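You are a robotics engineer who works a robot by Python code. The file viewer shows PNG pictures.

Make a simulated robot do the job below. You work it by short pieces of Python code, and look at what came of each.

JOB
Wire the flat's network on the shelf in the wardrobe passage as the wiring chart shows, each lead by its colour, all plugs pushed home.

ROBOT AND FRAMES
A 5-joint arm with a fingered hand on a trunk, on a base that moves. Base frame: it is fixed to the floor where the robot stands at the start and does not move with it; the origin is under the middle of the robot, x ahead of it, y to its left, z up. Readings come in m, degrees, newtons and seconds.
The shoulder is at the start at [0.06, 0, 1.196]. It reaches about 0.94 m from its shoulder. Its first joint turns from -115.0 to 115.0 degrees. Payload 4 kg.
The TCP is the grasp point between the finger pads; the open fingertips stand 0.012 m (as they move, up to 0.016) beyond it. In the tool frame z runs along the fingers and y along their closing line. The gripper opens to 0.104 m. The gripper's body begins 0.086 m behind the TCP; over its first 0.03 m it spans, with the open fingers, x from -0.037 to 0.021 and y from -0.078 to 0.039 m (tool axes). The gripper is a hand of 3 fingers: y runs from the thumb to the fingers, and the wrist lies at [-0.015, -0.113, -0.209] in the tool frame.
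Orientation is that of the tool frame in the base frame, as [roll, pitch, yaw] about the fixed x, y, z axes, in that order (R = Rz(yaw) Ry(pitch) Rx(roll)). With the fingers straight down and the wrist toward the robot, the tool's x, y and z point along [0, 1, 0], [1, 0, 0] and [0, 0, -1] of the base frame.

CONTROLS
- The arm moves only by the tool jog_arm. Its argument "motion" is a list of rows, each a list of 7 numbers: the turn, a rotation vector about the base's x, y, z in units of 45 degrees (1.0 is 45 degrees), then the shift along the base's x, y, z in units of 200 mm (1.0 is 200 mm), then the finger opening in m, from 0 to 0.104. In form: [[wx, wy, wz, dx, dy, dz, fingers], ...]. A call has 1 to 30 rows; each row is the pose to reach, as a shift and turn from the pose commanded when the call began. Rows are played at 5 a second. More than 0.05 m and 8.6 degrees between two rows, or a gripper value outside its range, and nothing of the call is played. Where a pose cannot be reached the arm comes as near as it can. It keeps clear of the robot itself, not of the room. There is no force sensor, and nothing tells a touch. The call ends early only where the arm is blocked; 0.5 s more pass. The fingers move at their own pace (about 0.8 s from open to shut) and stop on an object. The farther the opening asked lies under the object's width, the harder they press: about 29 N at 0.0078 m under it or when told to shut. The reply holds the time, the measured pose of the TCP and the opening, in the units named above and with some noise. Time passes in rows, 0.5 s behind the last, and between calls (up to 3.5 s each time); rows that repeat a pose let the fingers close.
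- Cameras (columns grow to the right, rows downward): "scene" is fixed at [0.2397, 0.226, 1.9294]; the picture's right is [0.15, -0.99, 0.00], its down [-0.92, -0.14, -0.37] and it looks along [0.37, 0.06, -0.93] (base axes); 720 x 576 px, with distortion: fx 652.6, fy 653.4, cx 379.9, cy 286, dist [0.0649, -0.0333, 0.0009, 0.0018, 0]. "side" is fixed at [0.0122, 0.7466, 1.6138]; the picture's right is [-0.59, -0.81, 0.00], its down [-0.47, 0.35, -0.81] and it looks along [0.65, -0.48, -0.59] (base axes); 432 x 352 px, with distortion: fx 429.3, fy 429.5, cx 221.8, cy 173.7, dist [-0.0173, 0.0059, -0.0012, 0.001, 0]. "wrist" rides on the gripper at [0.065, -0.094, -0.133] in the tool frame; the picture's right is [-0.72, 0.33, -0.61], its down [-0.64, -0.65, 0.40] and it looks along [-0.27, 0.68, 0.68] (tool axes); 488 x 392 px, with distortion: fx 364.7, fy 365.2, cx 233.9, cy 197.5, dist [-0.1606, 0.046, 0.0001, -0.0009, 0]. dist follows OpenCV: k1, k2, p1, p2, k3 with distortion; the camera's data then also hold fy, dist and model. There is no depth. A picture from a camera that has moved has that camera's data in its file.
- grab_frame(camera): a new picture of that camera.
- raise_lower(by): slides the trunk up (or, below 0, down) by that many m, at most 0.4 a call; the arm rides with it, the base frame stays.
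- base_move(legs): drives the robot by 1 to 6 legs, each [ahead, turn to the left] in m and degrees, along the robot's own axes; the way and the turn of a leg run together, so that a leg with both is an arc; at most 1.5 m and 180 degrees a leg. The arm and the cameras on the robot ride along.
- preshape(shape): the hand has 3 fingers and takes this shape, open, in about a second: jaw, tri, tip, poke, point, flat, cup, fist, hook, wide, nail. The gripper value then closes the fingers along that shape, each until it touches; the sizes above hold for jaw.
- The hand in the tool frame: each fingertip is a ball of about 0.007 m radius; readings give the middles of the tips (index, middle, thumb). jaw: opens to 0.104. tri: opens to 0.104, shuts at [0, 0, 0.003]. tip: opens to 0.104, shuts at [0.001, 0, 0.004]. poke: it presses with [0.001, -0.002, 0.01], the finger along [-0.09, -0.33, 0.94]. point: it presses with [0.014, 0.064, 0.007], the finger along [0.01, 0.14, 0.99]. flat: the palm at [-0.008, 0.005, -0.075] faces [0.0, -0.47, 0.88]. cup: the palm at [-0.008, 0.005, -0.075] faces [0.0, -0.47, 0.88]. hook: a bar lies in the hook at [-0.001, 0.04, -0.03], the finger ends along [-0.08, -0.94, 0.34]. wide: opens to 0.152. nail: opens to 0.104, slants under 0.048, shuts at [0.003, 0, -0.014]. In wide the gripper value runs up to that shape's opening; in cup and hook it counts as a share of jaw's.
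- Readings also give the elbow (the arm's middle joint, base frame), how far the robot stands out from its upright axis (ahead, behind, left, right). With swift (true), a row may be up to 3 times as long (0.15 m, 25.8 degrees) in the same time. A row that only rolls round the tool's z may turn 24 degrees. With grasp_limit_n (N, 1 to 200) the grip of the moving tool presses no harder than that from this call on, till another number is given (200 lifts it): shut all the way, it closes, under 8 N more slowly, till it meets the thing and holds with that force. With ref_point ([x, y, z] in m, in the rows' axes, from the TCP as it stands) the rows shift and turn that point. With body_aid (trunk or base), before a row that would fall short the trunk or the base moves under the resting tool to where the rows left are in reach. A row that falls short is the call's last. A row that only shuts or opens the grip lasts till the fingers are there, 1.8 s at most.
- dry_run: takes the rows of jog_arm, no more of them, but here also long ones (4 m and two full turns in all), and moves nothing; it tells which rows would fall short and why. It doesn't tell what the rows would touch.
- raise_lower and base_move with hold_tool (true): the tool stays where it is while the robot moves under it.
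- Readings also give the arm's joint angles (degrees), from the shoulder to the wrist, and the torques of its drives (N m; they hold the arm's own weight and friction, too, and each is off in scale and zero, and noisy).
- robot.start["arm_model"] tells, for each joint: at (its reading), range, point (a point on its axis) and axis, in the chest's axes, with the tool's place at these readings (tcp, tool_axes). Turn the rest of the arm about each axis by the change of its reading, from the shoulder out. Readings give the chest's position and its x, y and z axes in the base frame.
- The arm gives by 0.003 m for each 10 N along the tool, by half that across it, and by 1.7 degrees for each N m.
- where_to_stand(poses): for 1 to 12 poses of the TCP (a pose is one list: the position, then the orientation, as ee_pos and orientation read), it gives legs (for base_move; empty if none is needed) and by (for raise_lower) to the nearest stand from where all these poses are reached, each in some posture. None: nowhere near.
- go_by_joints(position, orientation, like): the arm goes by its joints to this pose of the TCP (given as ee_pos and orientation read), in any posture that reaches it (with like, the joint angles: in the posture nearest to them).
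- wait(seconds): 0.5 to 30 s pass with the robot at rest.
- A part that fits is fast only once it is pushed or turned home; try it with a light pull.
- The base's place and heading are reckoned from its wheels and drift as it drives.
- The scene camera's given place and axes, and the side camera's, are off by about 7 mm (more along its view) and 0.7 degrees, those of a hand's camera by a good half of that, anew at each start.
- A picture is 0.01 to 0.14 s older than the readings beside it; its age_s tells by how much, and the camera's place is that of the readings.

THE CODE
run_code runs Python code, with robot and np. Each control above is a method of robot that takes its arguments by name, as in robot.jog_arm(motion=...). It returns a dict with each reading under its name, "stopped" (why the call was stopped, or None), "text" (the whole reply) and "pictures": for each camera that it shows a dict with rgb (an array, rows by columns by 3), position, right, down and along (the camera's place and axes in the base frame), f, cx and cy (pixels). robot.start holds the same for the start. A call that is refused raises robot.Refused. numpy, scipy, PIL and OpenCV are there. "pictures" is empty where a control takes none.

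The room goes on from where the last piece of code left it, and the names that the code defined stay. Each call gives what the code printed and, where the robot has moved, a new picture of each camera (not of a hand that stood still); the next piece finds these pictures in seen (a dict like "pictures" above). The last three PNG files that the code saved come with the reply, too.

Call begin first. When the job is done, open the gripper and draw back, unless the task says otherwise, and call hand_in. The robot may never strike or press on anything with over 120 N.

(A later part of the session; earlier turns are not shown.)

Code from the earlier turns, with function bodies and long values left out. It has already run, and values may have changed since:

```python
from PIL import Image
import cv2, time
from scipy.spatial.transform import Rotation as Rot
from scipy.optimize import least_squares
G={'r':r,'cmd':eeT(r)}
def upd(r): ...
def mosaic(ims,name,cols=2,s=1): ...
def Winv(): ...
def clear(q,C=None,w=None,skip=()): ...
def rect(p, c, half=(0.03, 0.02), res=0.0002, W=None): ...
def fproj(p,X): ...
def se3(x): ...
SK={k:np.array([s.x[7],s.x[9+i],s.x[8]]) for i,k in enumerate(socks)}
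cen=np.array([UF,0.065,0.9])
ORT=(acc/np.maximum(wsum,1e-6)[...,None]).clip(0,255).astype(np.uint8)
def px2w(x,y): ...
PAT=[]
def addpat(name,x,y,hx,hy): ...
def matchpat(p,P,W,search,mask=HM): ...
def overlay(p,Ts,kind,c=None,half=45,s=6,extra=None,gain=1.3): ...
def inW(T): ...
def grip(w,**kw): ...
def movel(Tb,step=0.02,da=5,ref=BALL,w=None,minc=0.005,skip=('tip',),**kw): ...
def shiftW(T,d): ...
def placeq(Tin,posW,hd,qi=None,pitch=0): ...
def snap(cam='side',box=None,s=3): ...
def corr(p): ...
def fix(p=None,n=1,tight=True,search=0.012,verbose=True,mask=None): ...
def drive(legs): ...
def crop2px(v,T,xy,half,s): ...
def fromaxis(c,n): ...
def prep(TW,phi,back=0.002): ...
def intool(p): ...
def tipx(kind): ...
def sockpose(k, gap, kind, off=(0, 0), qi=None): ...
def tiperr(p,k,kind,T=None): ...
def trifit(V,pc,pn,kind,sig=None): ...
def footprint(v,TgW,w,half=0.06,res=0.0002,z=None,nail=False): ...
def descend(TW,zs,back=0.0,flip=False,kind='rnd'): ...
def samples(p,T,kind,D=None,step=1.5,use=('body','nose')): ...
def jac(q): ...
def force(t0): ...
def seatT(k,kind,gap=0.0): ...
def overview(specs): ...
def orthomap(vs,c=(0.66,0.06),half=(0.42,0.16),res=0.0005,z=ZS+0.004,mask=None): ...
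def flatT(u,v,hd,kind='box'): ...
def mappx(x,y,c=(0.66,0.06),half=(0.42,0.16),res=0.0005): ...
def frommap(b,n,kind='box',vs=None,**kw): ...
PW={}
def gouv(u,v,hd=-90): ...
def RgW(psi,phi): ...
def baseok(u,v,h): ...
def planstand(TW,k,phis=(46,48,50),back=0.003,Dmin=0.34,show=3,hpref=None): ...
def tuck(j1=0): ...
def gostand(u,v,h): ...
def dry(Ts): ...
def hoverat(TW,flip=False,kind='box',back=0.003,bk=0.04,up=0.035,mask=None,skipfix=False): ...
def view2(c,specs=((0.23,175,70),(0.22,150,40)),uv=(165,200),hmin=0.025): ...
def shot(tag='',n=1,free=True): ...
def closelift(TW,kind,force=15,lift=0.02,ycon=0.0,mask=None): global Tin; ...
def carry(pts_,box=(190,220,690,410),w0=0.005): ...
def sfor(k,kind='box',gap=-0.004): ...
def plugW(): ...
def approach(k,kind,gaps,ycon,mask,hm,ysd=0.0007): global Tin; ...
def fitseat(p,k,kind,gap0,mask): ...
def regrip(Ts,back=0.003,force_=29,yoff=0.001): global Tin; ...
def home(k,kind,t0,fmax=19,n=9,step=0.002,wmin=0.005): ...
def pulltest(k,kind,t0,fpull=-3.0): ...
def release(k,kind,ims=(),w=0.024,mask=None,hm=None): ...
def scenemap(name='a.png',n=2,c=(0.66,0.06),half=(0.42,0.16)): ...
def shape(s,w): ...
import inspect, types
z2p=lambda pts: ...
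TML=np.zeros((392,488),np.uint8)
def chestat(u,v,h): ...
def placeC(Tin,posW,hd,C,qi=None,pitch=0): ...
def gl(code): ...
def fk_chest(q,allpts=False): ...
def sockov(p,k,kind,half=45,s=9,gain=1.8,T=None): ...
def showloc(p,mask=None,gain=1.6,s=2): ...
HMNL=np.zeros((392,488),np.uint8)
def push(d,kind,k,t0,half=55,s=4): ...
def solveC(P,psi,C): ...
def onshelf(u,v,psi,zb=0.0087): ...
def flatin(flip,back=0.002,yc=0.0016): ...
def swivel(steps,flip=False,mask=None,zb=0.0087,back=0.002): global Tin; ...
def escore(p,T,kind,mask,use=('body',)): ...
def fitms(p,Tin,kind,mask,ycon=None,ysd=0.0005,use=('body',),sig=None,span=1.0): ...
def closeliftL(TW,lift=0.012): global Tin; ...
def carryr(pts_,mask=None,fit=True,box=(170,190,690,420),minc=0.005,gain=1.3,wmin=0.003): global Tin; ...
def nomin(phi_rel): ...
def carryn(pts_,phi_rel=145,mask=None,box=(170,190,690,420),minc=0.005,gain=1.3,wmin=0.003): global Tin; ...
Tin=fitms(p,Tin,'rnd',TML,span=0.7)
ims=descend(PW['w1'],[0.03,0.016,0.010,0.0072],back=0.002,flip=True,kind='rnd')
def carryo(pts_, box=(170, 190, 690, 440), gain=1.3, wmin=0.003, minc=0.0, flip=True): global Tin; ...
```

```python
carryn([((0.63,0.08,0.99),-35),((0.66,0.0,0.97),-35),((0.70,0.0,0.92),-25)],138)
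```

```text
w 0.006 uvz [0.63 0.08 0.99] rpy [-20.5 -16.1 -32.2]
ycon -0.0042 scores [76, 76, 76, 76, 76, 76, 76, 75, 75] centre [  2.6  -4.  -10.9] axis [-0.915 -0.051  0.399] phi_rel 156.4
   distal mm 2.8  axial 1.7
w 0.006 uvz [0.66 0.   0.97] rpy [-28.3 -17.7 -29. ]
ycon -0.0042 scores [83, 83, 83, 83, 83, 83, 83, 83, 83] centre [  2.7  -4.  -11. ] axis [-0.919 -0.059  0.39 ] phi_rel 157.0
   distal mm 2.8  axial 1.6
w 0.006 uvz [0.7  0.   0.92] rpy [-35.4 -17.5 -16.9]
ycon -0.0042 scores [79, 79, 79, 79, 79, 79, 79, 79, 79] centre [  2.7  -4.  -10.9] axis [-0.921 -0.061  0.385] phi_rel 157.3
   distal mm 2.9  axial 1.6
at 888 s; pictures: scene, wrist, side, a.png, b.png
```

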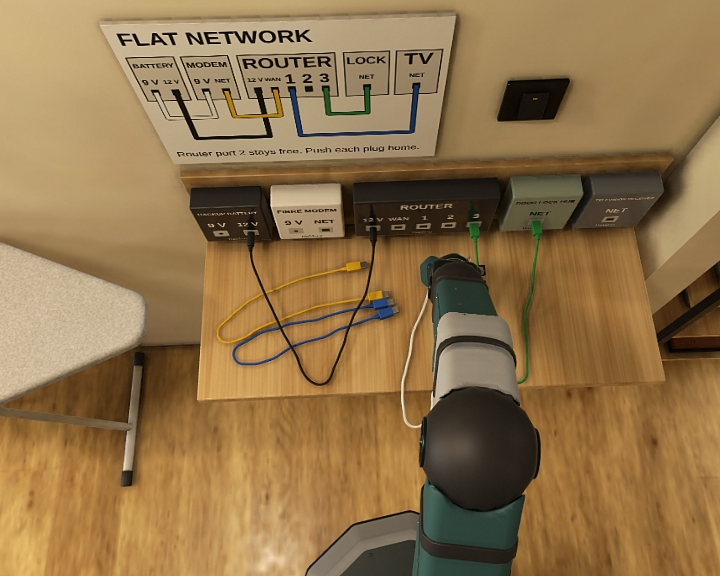

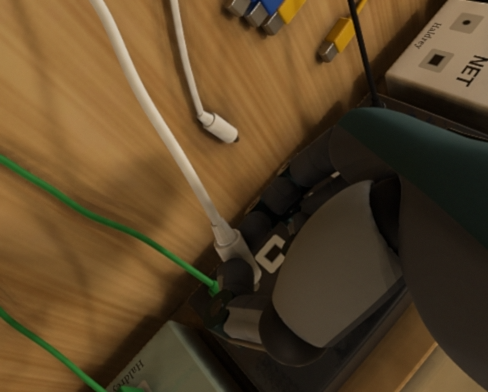

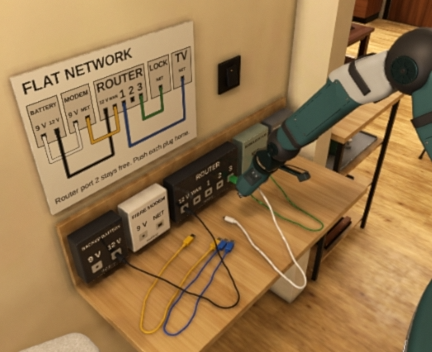

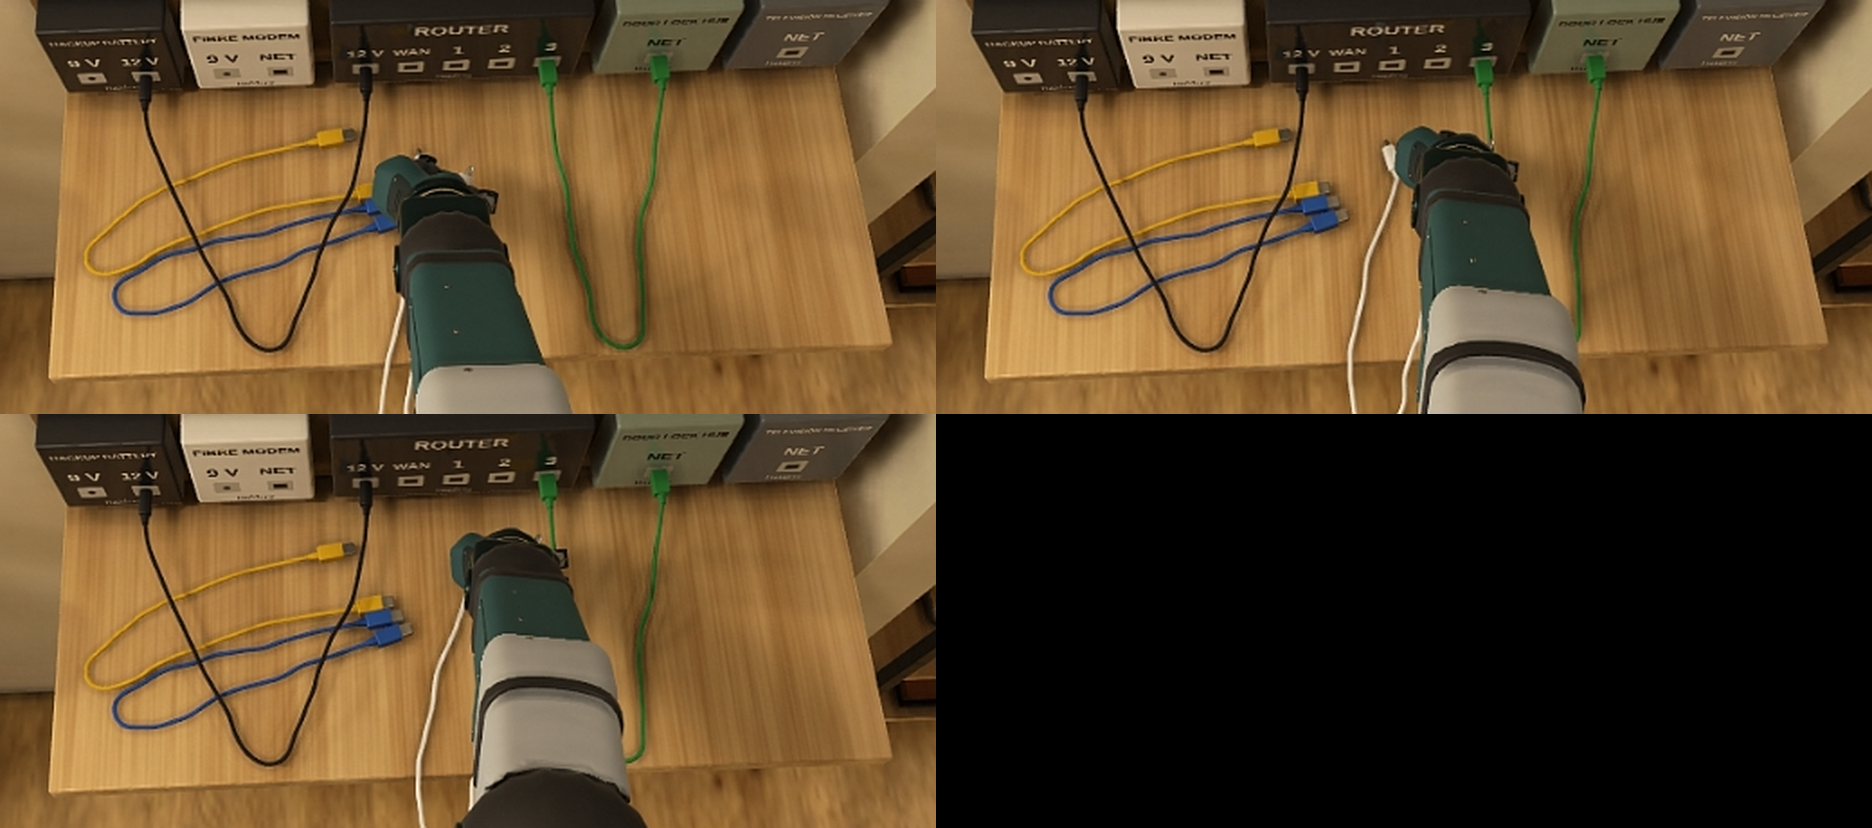

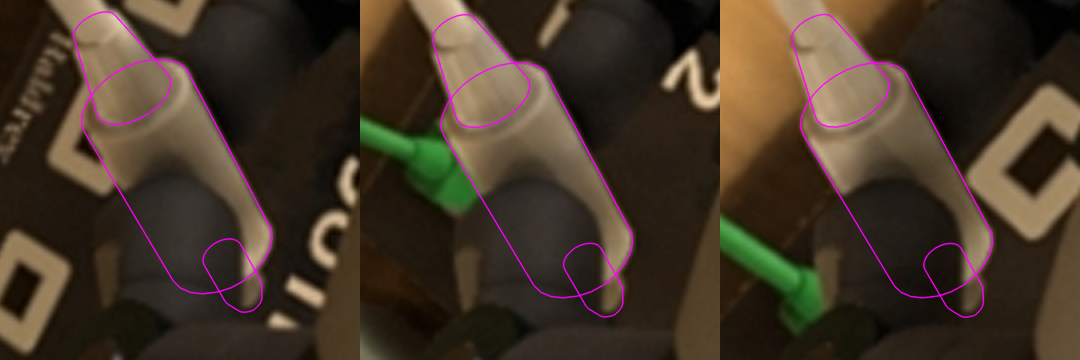

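```python
movel(shiftW(G['cmd'],(-0.065,0.01,0.0)),step=0.012,minc=0.0)
drive([[0.09,0]])
p=fix(n=2,mask=HMNL,tight=False,search=0.015);print(inW(G['cmd']@Tin),clear(G['r']['joint angles']))
q,T,e=placeq(Tin,SK['m9']-[0.013,0,0],0);print(q.round(0),e,clear(q,skip=('tip','thumb','finger')),(Winv()@T)[:3,:3].round(2).T)
carryn([((0.72,0.10,0.92),-5),((0.725,0.18,0.92),10),((0.73,0.25,0.90),15)],148)
```

```text
base [ 0.1551  0.1214 10.1654]
loc n 6 rms px 0.12 rot [0.06 0.01 0.07] shift mm [ 0.3 -0.4  0.5] 
uvz [0.7224 0.0271 0.9181] rpy [-35.3 -18.  -17.1] (0.0683, 'tip-boxes')
[ -8.  49.   0.  86.   0.  28. -88.] 1.9243443469717958e-07 (0.0027, 'palm-boxes') [[-0.92 -0.27 -0.29]
 [-0.06  0.82 -0.57]
 [ 0.39 -0.5  -0.77]]
w 0.006 uvz [0.72 0.1  0.92] rpy [-39.6  -9.4  -1.9]
ycon -0.0042 scores [82, 81, 81, 81, 81, 81, 81, 81, 81] centre [  2.8  -4.  -10.8] axis [-0.943 -0.061  0.327] phi_rel 160.9
   distal mm 3.1  axial 1.3
w 0.006 uvz [0.725 0.18  0.92 ] rpy [-42.9 -11.9  16.1]
ycon -0.0042 scores [76, 76, 76, 76, 76, 76, 76, 76, 75] centre [  2.5  -3.9 -10.5] axis [-0.941 -0.057  0.333] phi_rel 160.5
   distal mm 3.3  axial 1.7
w 0.006 uvz [0.73 0.25 0.9 ] rpy [-41.8 -11.6  20.8]
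ycon -0.0042 scores [83, 83, 83, 83, 83, 83, 83, 83, 82] centre [  2.7  -3.9 -10.6] axis [-0.946 -0.047  0.322] phi_rel 161.2
   distal mm 3.3  axial 1.4
at 899 s; pictures: scene, wrist, side, a.png, b.png
```

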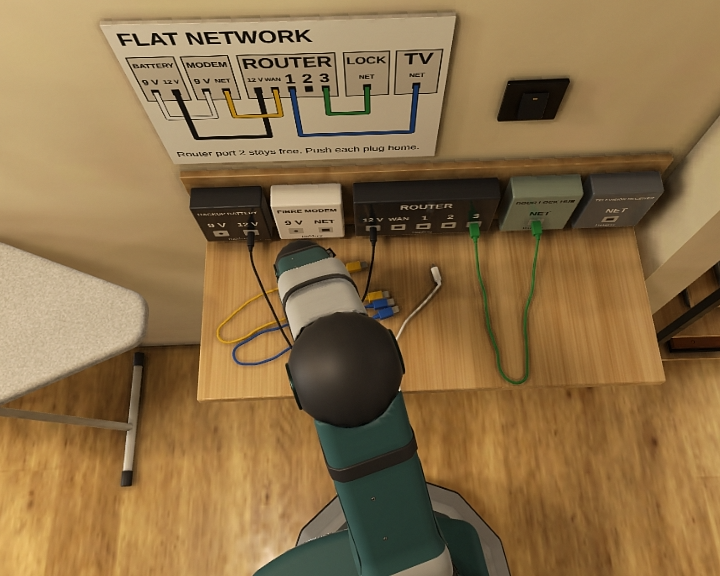

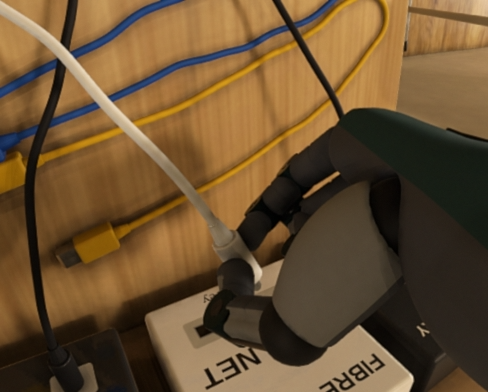

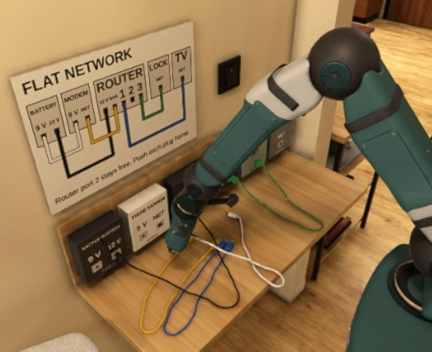

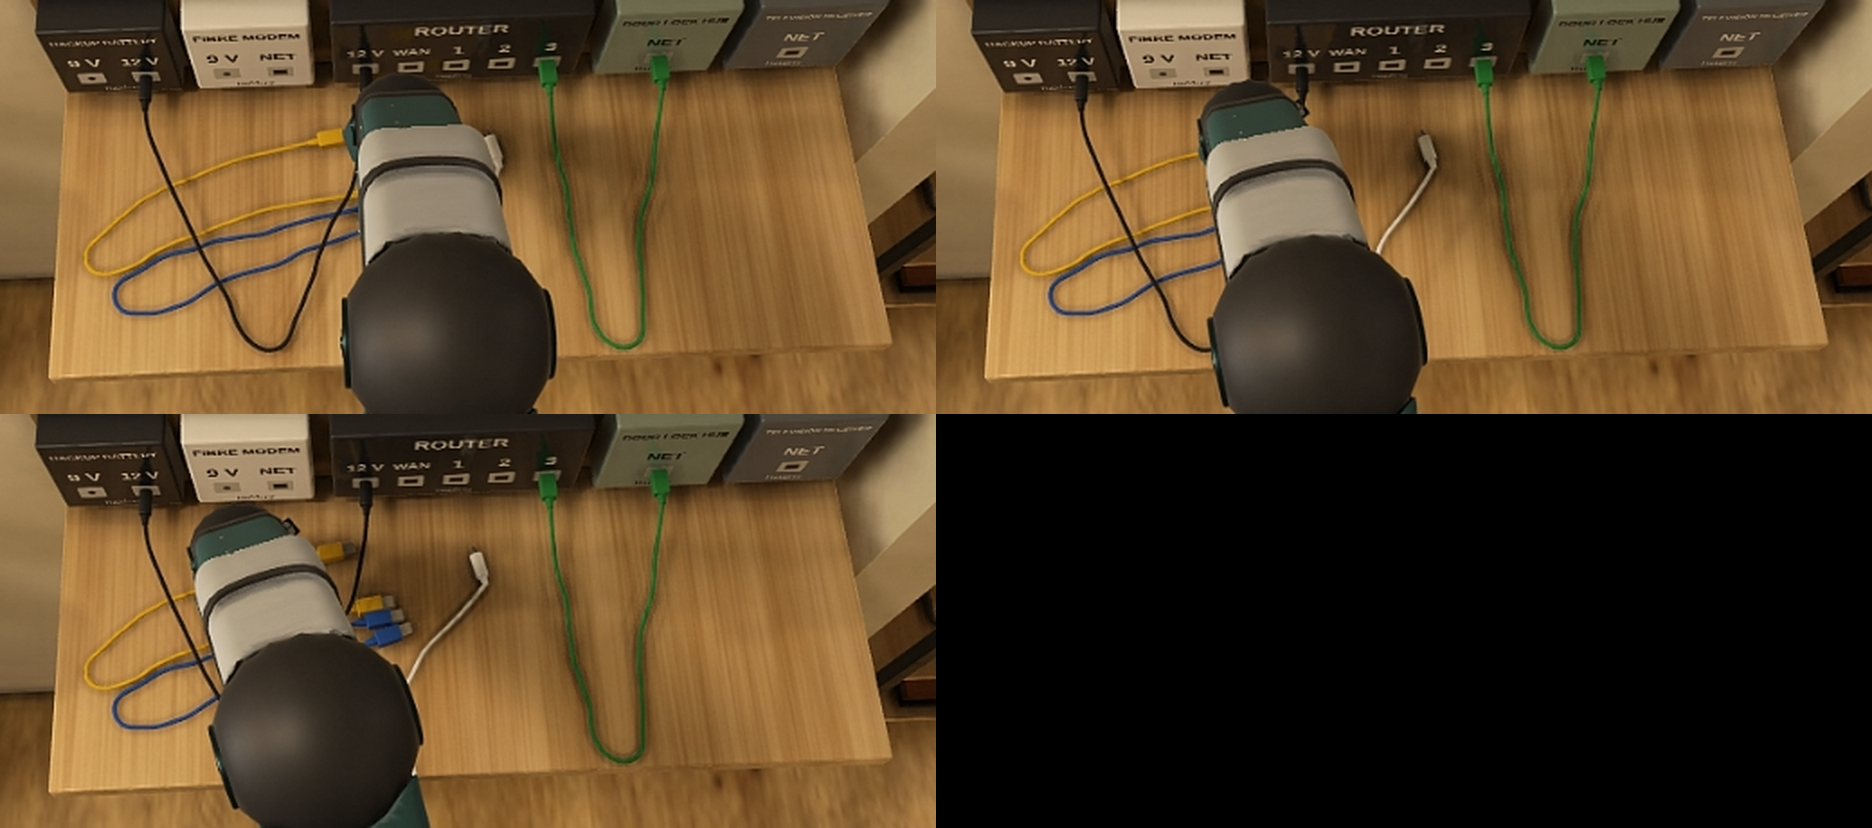

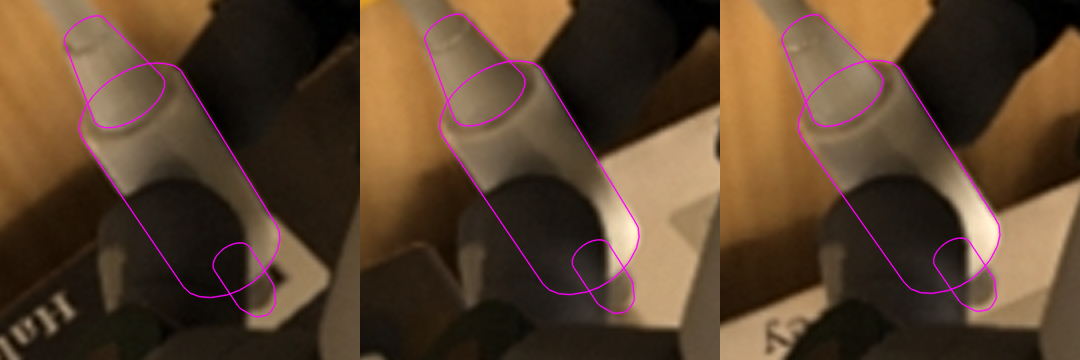

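```python
def phirel(T=None):
    T=Tin if T is None else T;return np.degrees(np.arctan2(T[2,0],T[0,0]))
def tiltin(dphi):
    a=np.radians(dphi);R=Rot.from_rotvec([0,a,0]).as_matrix();P=np.array([0.0028,0,-0.0112]);T=Tin.copy();T[:3,:3]=R@Tin[:3,:3];T[:3,3]=P+R@(Tin[:3,3]-P);return T
print(phirel(),phirel(tiltin(8)))
def sockpose2(k,gap,dphi):
    Tn=tiltin(dphi);c=SK[k]+np.array([-gap-tipx('rnd'),0,0]);q,T,e=placeq(Tn,c,0);assert e<1e-3,(q,e)
    tip=(Winv()@T@Tin@np.array([tipx('rnd'),0,0,1]))[:3];return shiftW(T,SK[k]-np.array([gap,0,0])-tip)
G['cv']=(250,275);G['hm']=HMNL;G['gain']=1.5
ims=[]
for gap in(0.035,0.018):
    T=sockpose2('m9',gap,9);movel(T,step=0.008,da=3,minc=0.0);p=fix(shot('push',3),mask=HMNL,search=0.006,verbose=2)
    Tin=fitms(p,Tin,'rnd',TML,span=0.5,use=('body','nose'));tiperr(p,'m9','rnd');print(clear(G['r']['joint angles'],skip=('tip','thumb','finger')))
    ims.append(sockov(p,'m9','rnd',half=55,s=6,gain=1.5))
mosaic([showloc(p,HMNL,gain=1.3)]+ims,'a.png',3)
```

```text
161.20544321381976 153.20544321381973
localize: too few 0 0
ycon -0.0040 scores [74, 74, 74, 74, 74, 74, 74, 73, 73] centre [  2.5  -3.9 -10.4] axis [-0.95  -0.044  0.308] phi_rel 162.0
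tip-socket mm (u,v,z) [-34.81   0.19   0.14] rpy [-34.3  -8.1   5.5]
(0.0532, 'palm-boxes')
localize: too few 0 0
ycon -0.0040 scores [69, 69, 69, 69, 69, 69, 68, 68, 68] centre [  2.7  -3.8 -10.4] axis [-0.948 -0.036  0.316] phi_rel 161.5
tip-socket mm (u,v,z) [-18.13   0.05  -0.34] rpy [-34.5  -6.9   5.1]
(0.035, 'palm-boxes')
at 903 s; pictures: scene, wrist, side
```

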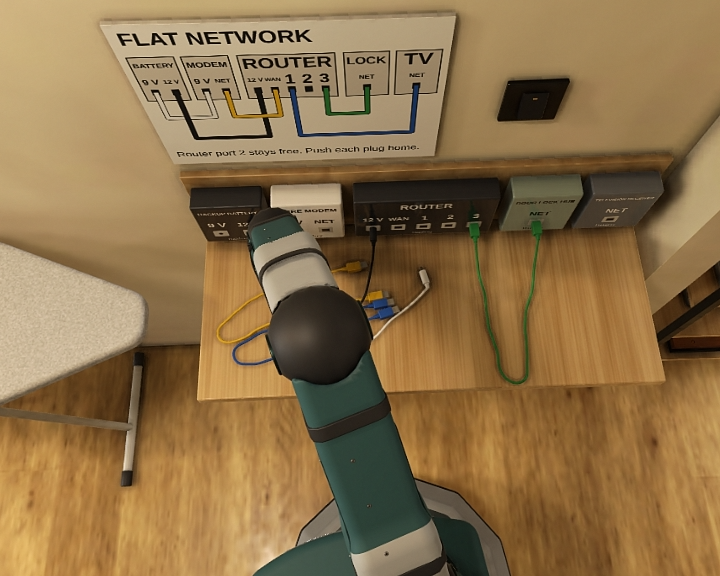

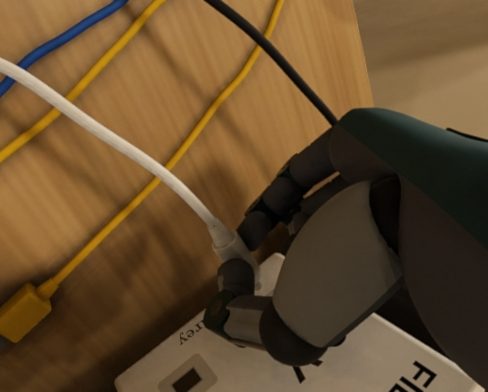

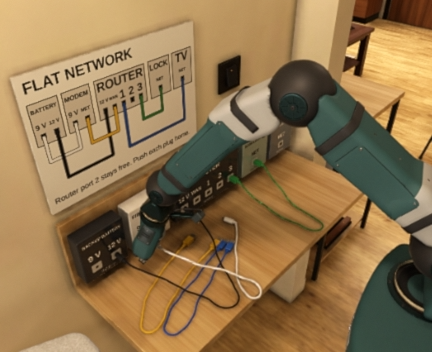

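```python
mosaic([showloc(p,HMNL,gain=1.5),ims[-1]],'a.png',2)
```

```text
at 903 s; pictures: a.png
```

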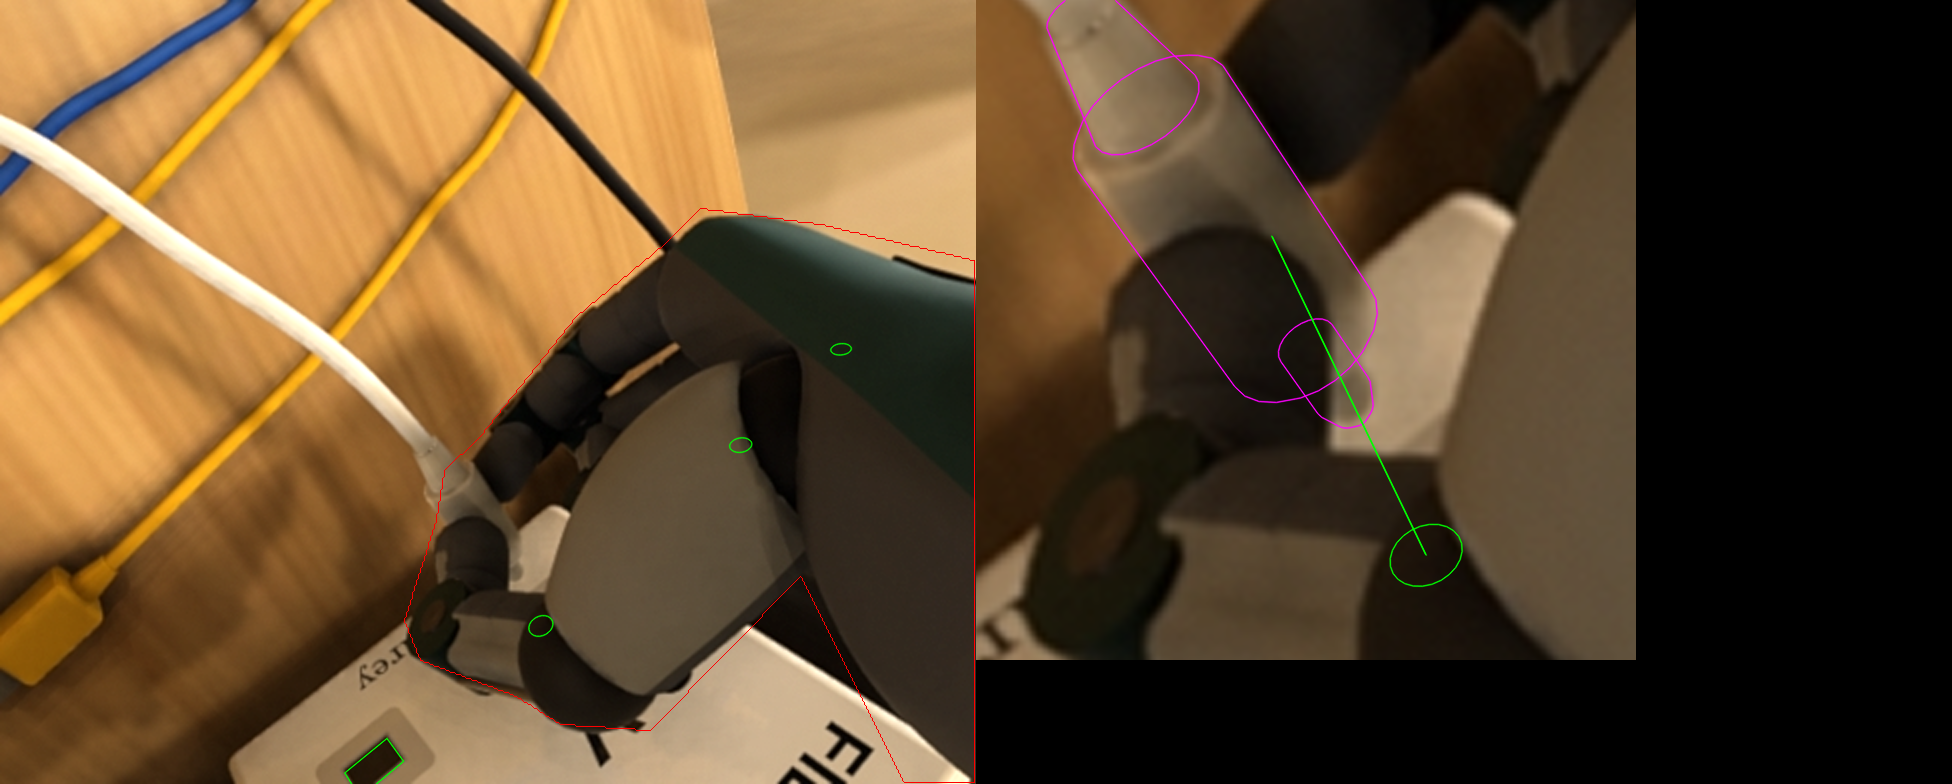

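```python
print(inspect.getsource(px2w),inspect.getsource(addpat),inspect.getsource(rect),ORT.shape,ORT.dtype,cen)
Image.fromarray(ORT.clip(0,255).astype(np.uint8)).resize((1900,int(ORT.shape[0]*1900/ORT.shape[1]))).save('a.png')
```

```text
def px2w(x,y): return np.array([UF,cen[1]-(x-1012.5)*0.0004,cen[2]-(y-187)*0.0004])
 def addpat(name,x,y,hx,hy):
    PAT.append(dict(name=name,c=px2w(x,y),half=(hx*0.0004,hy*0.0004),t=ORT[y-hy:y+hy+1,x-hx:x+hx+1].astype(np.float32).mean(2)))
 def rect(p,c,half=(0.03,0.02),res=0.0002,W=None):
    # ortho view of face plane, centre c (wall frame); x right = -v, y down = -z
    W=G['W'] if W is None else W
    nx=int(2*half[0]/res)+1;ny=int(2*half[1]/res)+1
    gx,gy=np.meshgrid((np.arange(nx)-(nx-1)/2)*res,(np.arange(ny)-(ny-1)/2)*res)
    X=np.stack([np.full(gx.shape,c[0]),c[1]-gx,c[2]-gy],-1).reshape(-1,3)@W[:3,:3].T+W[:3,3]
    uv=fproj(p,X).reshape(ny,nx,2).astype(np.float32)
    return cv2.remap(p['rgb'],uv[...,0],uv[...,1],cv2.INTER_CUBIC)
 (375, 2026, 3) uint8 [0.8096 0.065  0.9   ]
at 903 s; pictures: a.png
```

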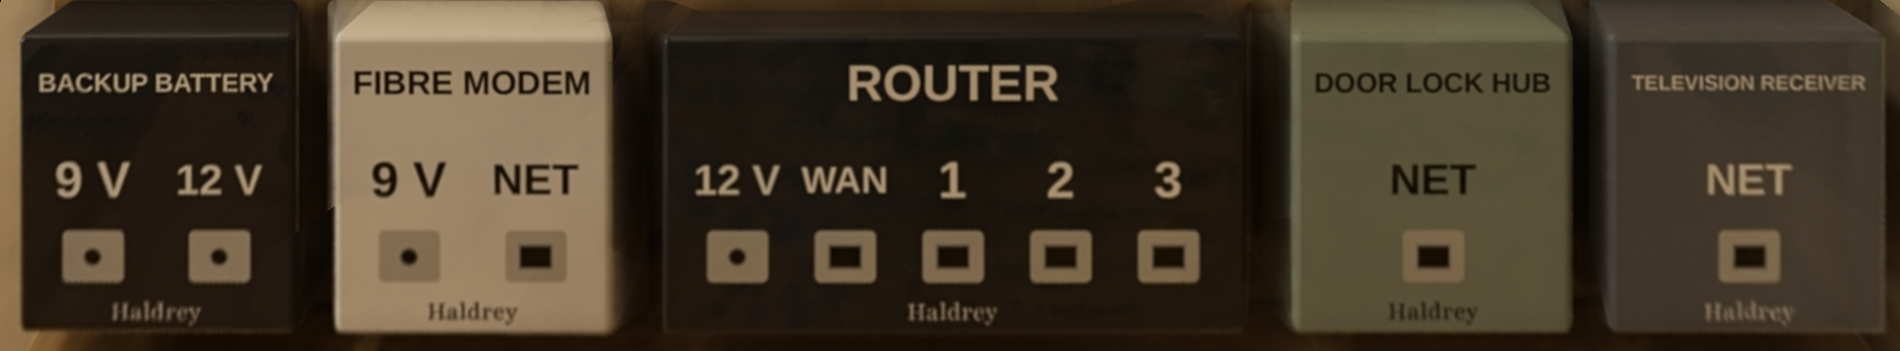

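```python
g_=ORT.astype(np.float32).mean(2);m_=np.zeros(g_.shape,np.uint8)
for x0,x1 in[(36,305),(368,640),(720,1310),(1392,1662),(1730,1995)]:m_[60:338,x0:x1]=1
cs_=cv2.goodFeaturesToTrack(g_,600,0.02,16,mask=m_,blockSize=19)[:,0].astype(int)
PAT2=[dict(name='d%d_%d'%(x,y),c=px2w(x,y),half=(13*0.0004,12*0.0004),t=g_[y-12:y+13,x-13:x+14].copy()) for x,y in cs_]
print(len(PAT2))
def loc2(p,W=None,mask=None,search=0.003,sig=(0.0015,0.0015,0.002,0.002,0.002,0.002),verbose=True):
    Wp=(G['W'] if W is None else W).copy();W=Wp.copy();piv=np.eye(4);piv[:3,3]=(np.linalg.inv(Wp)@np.r_[p['position'],1])[:3];pivi=np.linalg.inv(piv);x0=np.zeros(6)
    near=[P for P in PAT2+PAT if np.linalg.norm(P['c']-piv[:3,3])<0.38]
    for it,(se,th) in enumerate([(search,0.8),(0.0016,0.85)]):
        ob=[(P,m[0]) for P in near for m in [matchpat(p,P,W,se,mask)] if m and m[1]>th]
        if len(ob)<3:
            if verbose:print('loc2: too few',len(ob))
            return None
        Cs=np.array([P['c'] for P,_ in ob]);U=np.array([uv for _,uv in ob])
        def f(x):
            Wx=Wp@piv@se3(x)@pivi;return np.r_[((fproj(p,Cs@Wx[:3,:3].T+Wx[:3,3])-U)/(0.25 if it else 0.8)).ravel(),x/np.array(sig)]
        s=least_squares(f,x0,loss='cauchy',f_scale=2,x_scale=np.array(sig));x0=s.x;W=Wp@piv@se3(s.x)@pivi
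    if verbose:print('loc2 n',len(ob),'med px %.2f'%(np.median(abs(s.fun[:-6]))*.25),'rot',np.degrees(s.x[:3]).round(2),'shift mm',(s.x[3:]*1e3).round(1))
    return W
def fix2(p,mask,**kw):
    p=corr(p);W=loc2(p,mask=mask,**kw)
    if W is not None:G['W']=W
    p['W']=G['W'].copy();return p
p=fix2(p,HMNL);tiperr(p,'m9','rnd')
```

```text
171
loc2: too few 2
tip-socket mm (u,v,z) [-18.13   0.05  -0.34] rpy [-34.5  -6.9   5.1]
at 903 s; pictures: none, as the robot has not moved
```

```python
movel(sockpose2('m9',0.007,9),step=0.004,da=3,minc=0.0);p=fix2(shot('push',3),HMNL)
Tin=fitms(p,Tin,'rnd',TML,span=0.5,use=('body','nose'));d=tiperr(p,'m9','rnd');t0=list(G['r']['joint torques'])
mosaic([showloc(p,HMNL,gain=1.5),sockov(p,'m9','rnd',half=50,s=7,gain=1.6)],'a.png',2)
```

```text
loc2 n 4 med px 0.04 rot [ 0.3   0.04 -0.04] shift mm [-0.2  0.1 -0.3]
ycon -0.0040 scores [77, 77, 77, 77, 77, 77, 77, 77, 77] centre [  2.5  -3.9 -10.4] axis [-0.949 -0.043  0.313] phi_rel 161.7
tip-socket mm (u,v,z) [-6.66 -0.73  0.47] rpy [-34.7  -7.9   4.9]
at 904 s; pictures: scene, wrist, side, a.png
```

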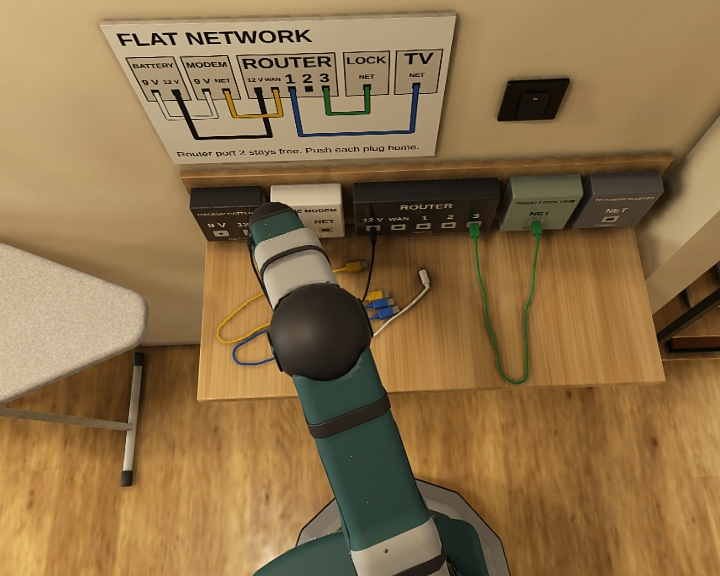

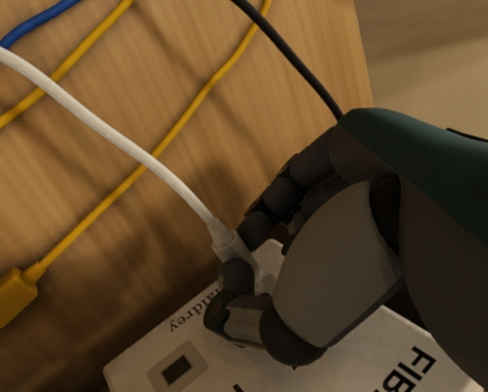

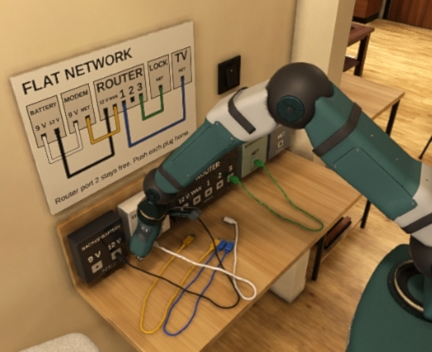

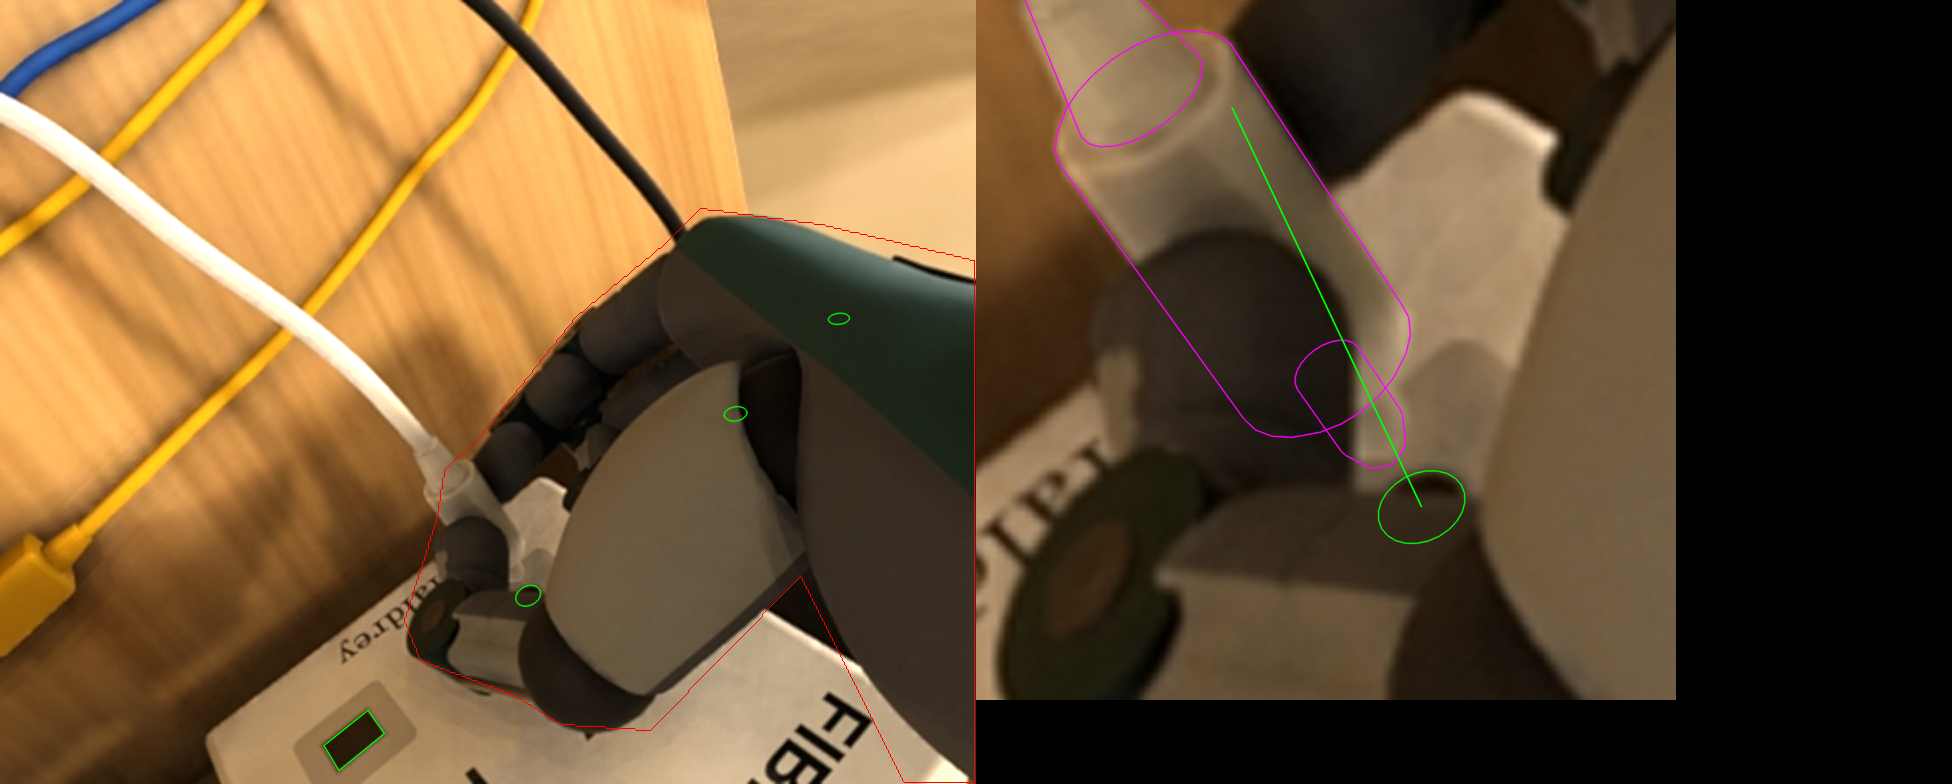

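```python
def push(d,kind,k,t0,half=55,s=4):
    movel(shiftW(G['cmd'],d),step=0.003,minc=-0.02);p=shot('push');p['W']=G['W'].copy()
    tip=(Winv()@G['cmd']@Tin@np.array([tipx(kind),0,0,1]))[:3]-SK[k];F=force(t0);G['F']=F
    Wg=G['W'].copy();Wg[:3,3]+=G['W'][:3,0]*max(0,F[0])*0.0004
    W=loc2(corr(p),W=Wg,search=0.005,mask=G['hm'],sig=(0.004,0.004,0.004,0.003,0.003,0.003),verbose=False);tt=None
    if W is not None:
        p['W']=W;tt=(np.linalg.inv(W)@G['cmd']@Tin@np.array([tipx(kind),0,0,1]))[:3]-SK[k]
    G['tt']=tt
    print('cmd tip',(tip*1e3).round(1),'seen hand tip',None if tt is None else (tt*1e3).round(1),'F',F,'w',G['r']['width']);return p,sockov(p,k,kind,half=half,s=s,gain=G.get('gain',1.5))
G['gain']=1.9;G['cv']=(250,272);ims=[]
pp,im=push((0.0045,-d[1],-d[2]),'rnd','m9',t0,half=35,s=6);ims.append(im)
for i in range(3):
    pp,im=push((0.0017,0,0),'rnd','m9',t0,half=35,s=6);ims.append(im)
    if G['F'][0]>3:break
mosaic(ims,'a.png',4)
```

```text
cmd tip [-2.2 -0.   0. ] seen hand tip [-2.7  0.4 -0.6] F [-0.8 -0.4  1.4] w 0.006
cmd tip [-0.5 -0.   0. ] seen hand tip [-1.   0.4  0.2] F [-0.3 -0.7  0.8] w 0.006
cmd tip [ 1.2 -0.   0. ] seen hand tip [ 1.   0.5 -0.6] F [ 0.4 -0.5  1.1] w 0.006
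cmd tip [ 2.9 -0.   0. ] seen hand tip [ 2.8 -0.1 -0.3] F [0.4 1.3 0.5] w 0.0047
at 909 s; pictures: scene, wrist, side, a.png
```

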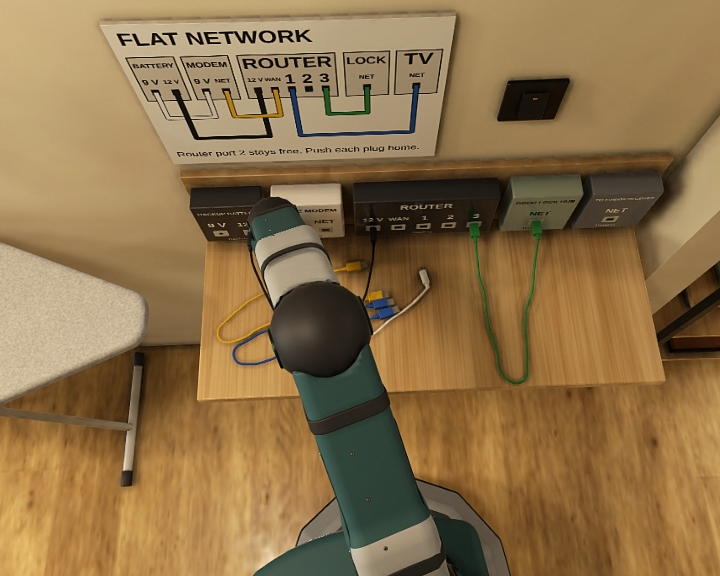

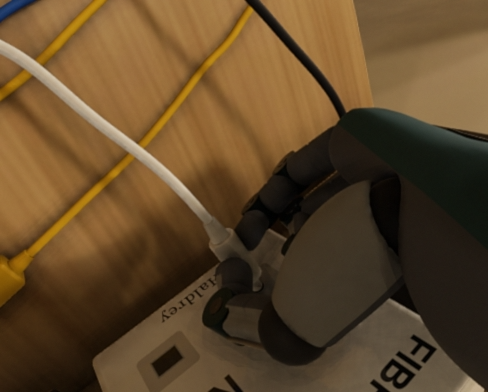

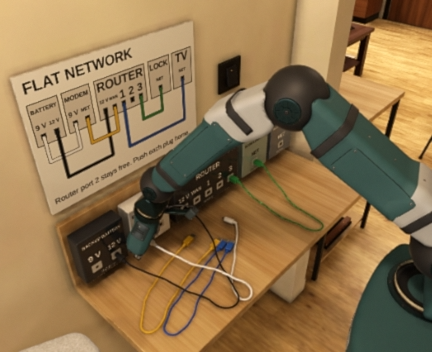

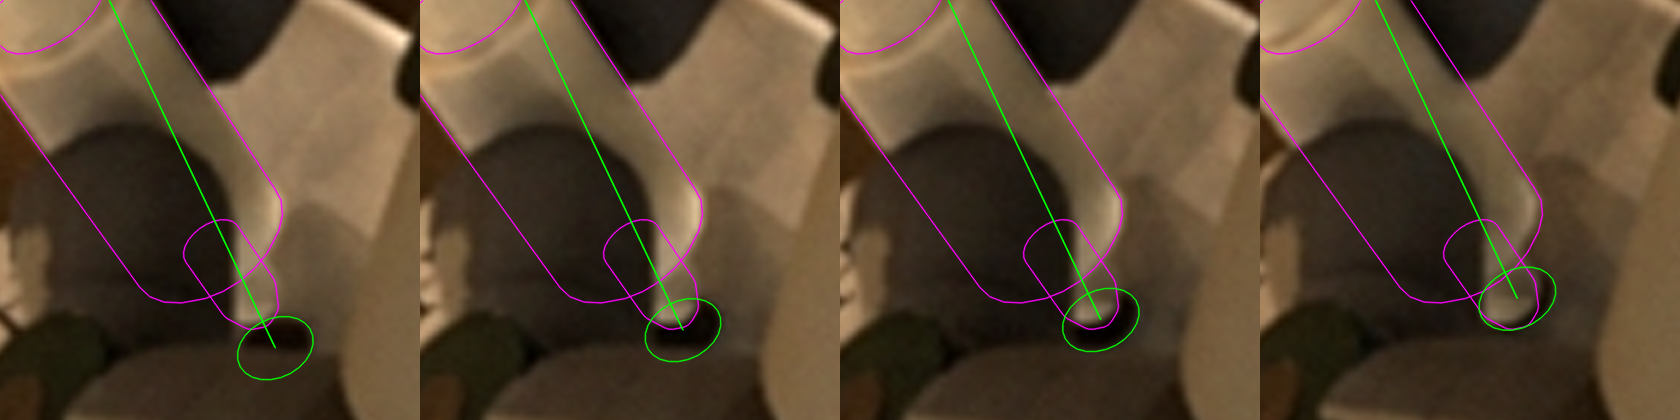

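```python
ims=[];G['cv']=(245,262)
for i in range(3):
    pp,im=push((0.0009,0.0008,0.0012),'rnd','m9',t0,half=45,s=5);ims.append(im)
    if G['F'][0]>4 or G['r']['width']<0.003:break
Tn=fitms(pp,tiltin(8),'rnd',TML,span=0.7);tiperr(pp,'m9','rnd',Tn);ims.append(sockov(pp,'m9','rnd',half=45,s=5,gain=1.9,T=Tn));print(G['r']['fingertips'])
mosaic(ims,'a.png',4)
```

```text
cmd tip [3.8 0.8 1.2] seen hand tip [3.  0.3 0.4] F [1.6 2.2 2.2] w 0.0045
cmd tip [4.7 1.6 2.4] seen hand tip [3.7 1.  1.4] F [1.7 2.5 2.7] w 0.0044
cmd tip [5.6 2.4 3.6] seen hand tip [4.2 1.7 2.5] F [3.7 2.2 2.5] w 0.0045
ycon -0.0040 scores [75, 75, 75, 75, 75, 75, 75, 75, 73] centre [  4.6  -3.8 -10.6] axis [-0.916 -0.055  0.397] phi_rel 156.6
tip-socket mm (u,v,z) [ 2.45 -0.02  0.28] rpy [-34.8  -3.8   1.4]
[[0.0039, 0.0081, -0.0127], [-0.0089, -0.0024, -0.0601], [0.0041, -0.0156, -0.014]]
at 912 s; pictures: scene, wrist, side, a.png
```

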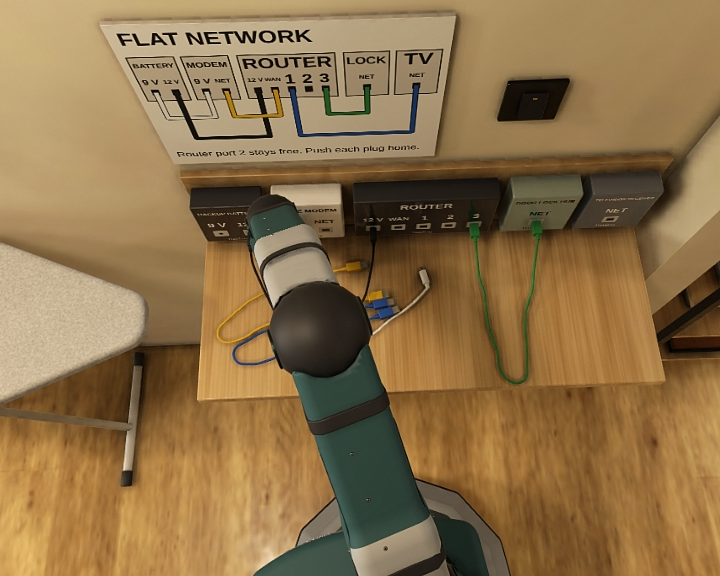

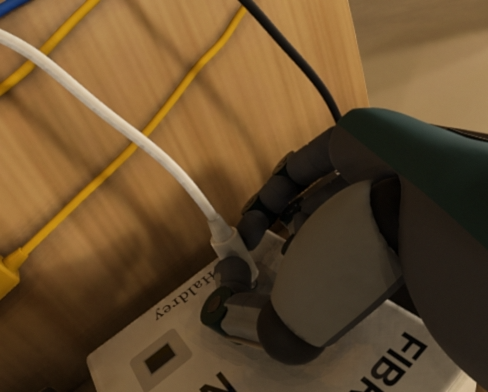

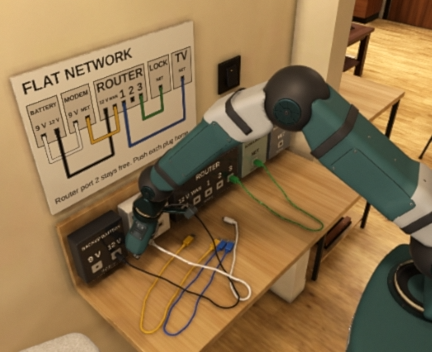

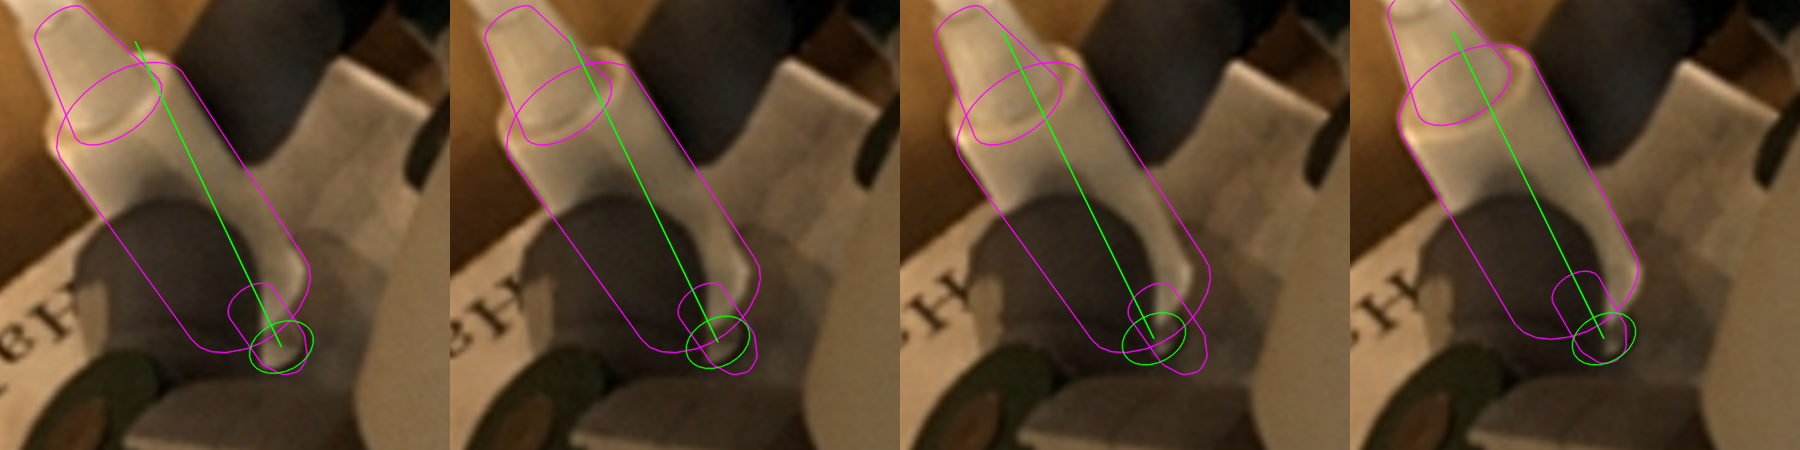

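```python
Tin=Tn;grip(0.0,grasp_limit_n=26);upd(robot.wait(seconds=0.5));print(G['r']['width'],G['r']['fingertips'][::2],force(t0))
ims=[]
for dd in[(0.0012,0.0003,0.0007),(0.0015,0.0001,0.0005),(0.0018,0,0),(0.0018,0,0)]:
    pp,im=push(dd,'rnd','m9',t0,half=45,s=4);ims.append(im)
    if G['F'][0]>10 or G['r']['width']<0.002:break
Tn=fitms(pp,Tin,'rnd',TML,span=0.7);tiperr(pp,'m9','rnd',Tn);ims.append(sockov(pp,'m9','rnd',half=45,s=4,gain=1.9,T=Tn));print(G['r']['fingertips'])
mosaic(ims,'a.png',5)
```

```text
0.0037 [[0.0039, 0.0081, -0.0127], [0.0041, -0.0156, -0.014]] [3.1 1.7 2.7]
cmd tip [5.1 0.9 2.1] seen hand tip [2.8 0.3 0.6] F [3.7 1.4 4.6] w 0.0033
cmd tip [6.6 1.  2.6] seen hand tip [3.5 0.4 0.8] F [5.9 1.2 5.4] w 0.0033
cmd tip [8.4 1.  2.6] seen hand tip [4.4 0.5 0.8] F [7.9 1.1 5.5] w 0.0028
cmd tip [10.2  1.   2.6] seen hand tip [7.3 0.5 1.7] F [6.1 1.6 5.4] w 0.0026
ycon -0.0032 scores [68, 67, 67, 67, 67, 67, 67, 67, 67] centre [  5.   -3.2 -10.7] axis [-0.884 -0.068  0.463] phi_rel 152.3
tip-socket mm (u,v,z) [ 6.99 -0.2   0.01] rpy [-34.7  -0.6  -1.6]
[[0.0034, 0.0081, -0.013], [-0.0092, -0.0018, -0.0596], [0.0033, -0.0139, -0.0141]]
at 917 s; pictures: scene, wrist, side, a.png
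```

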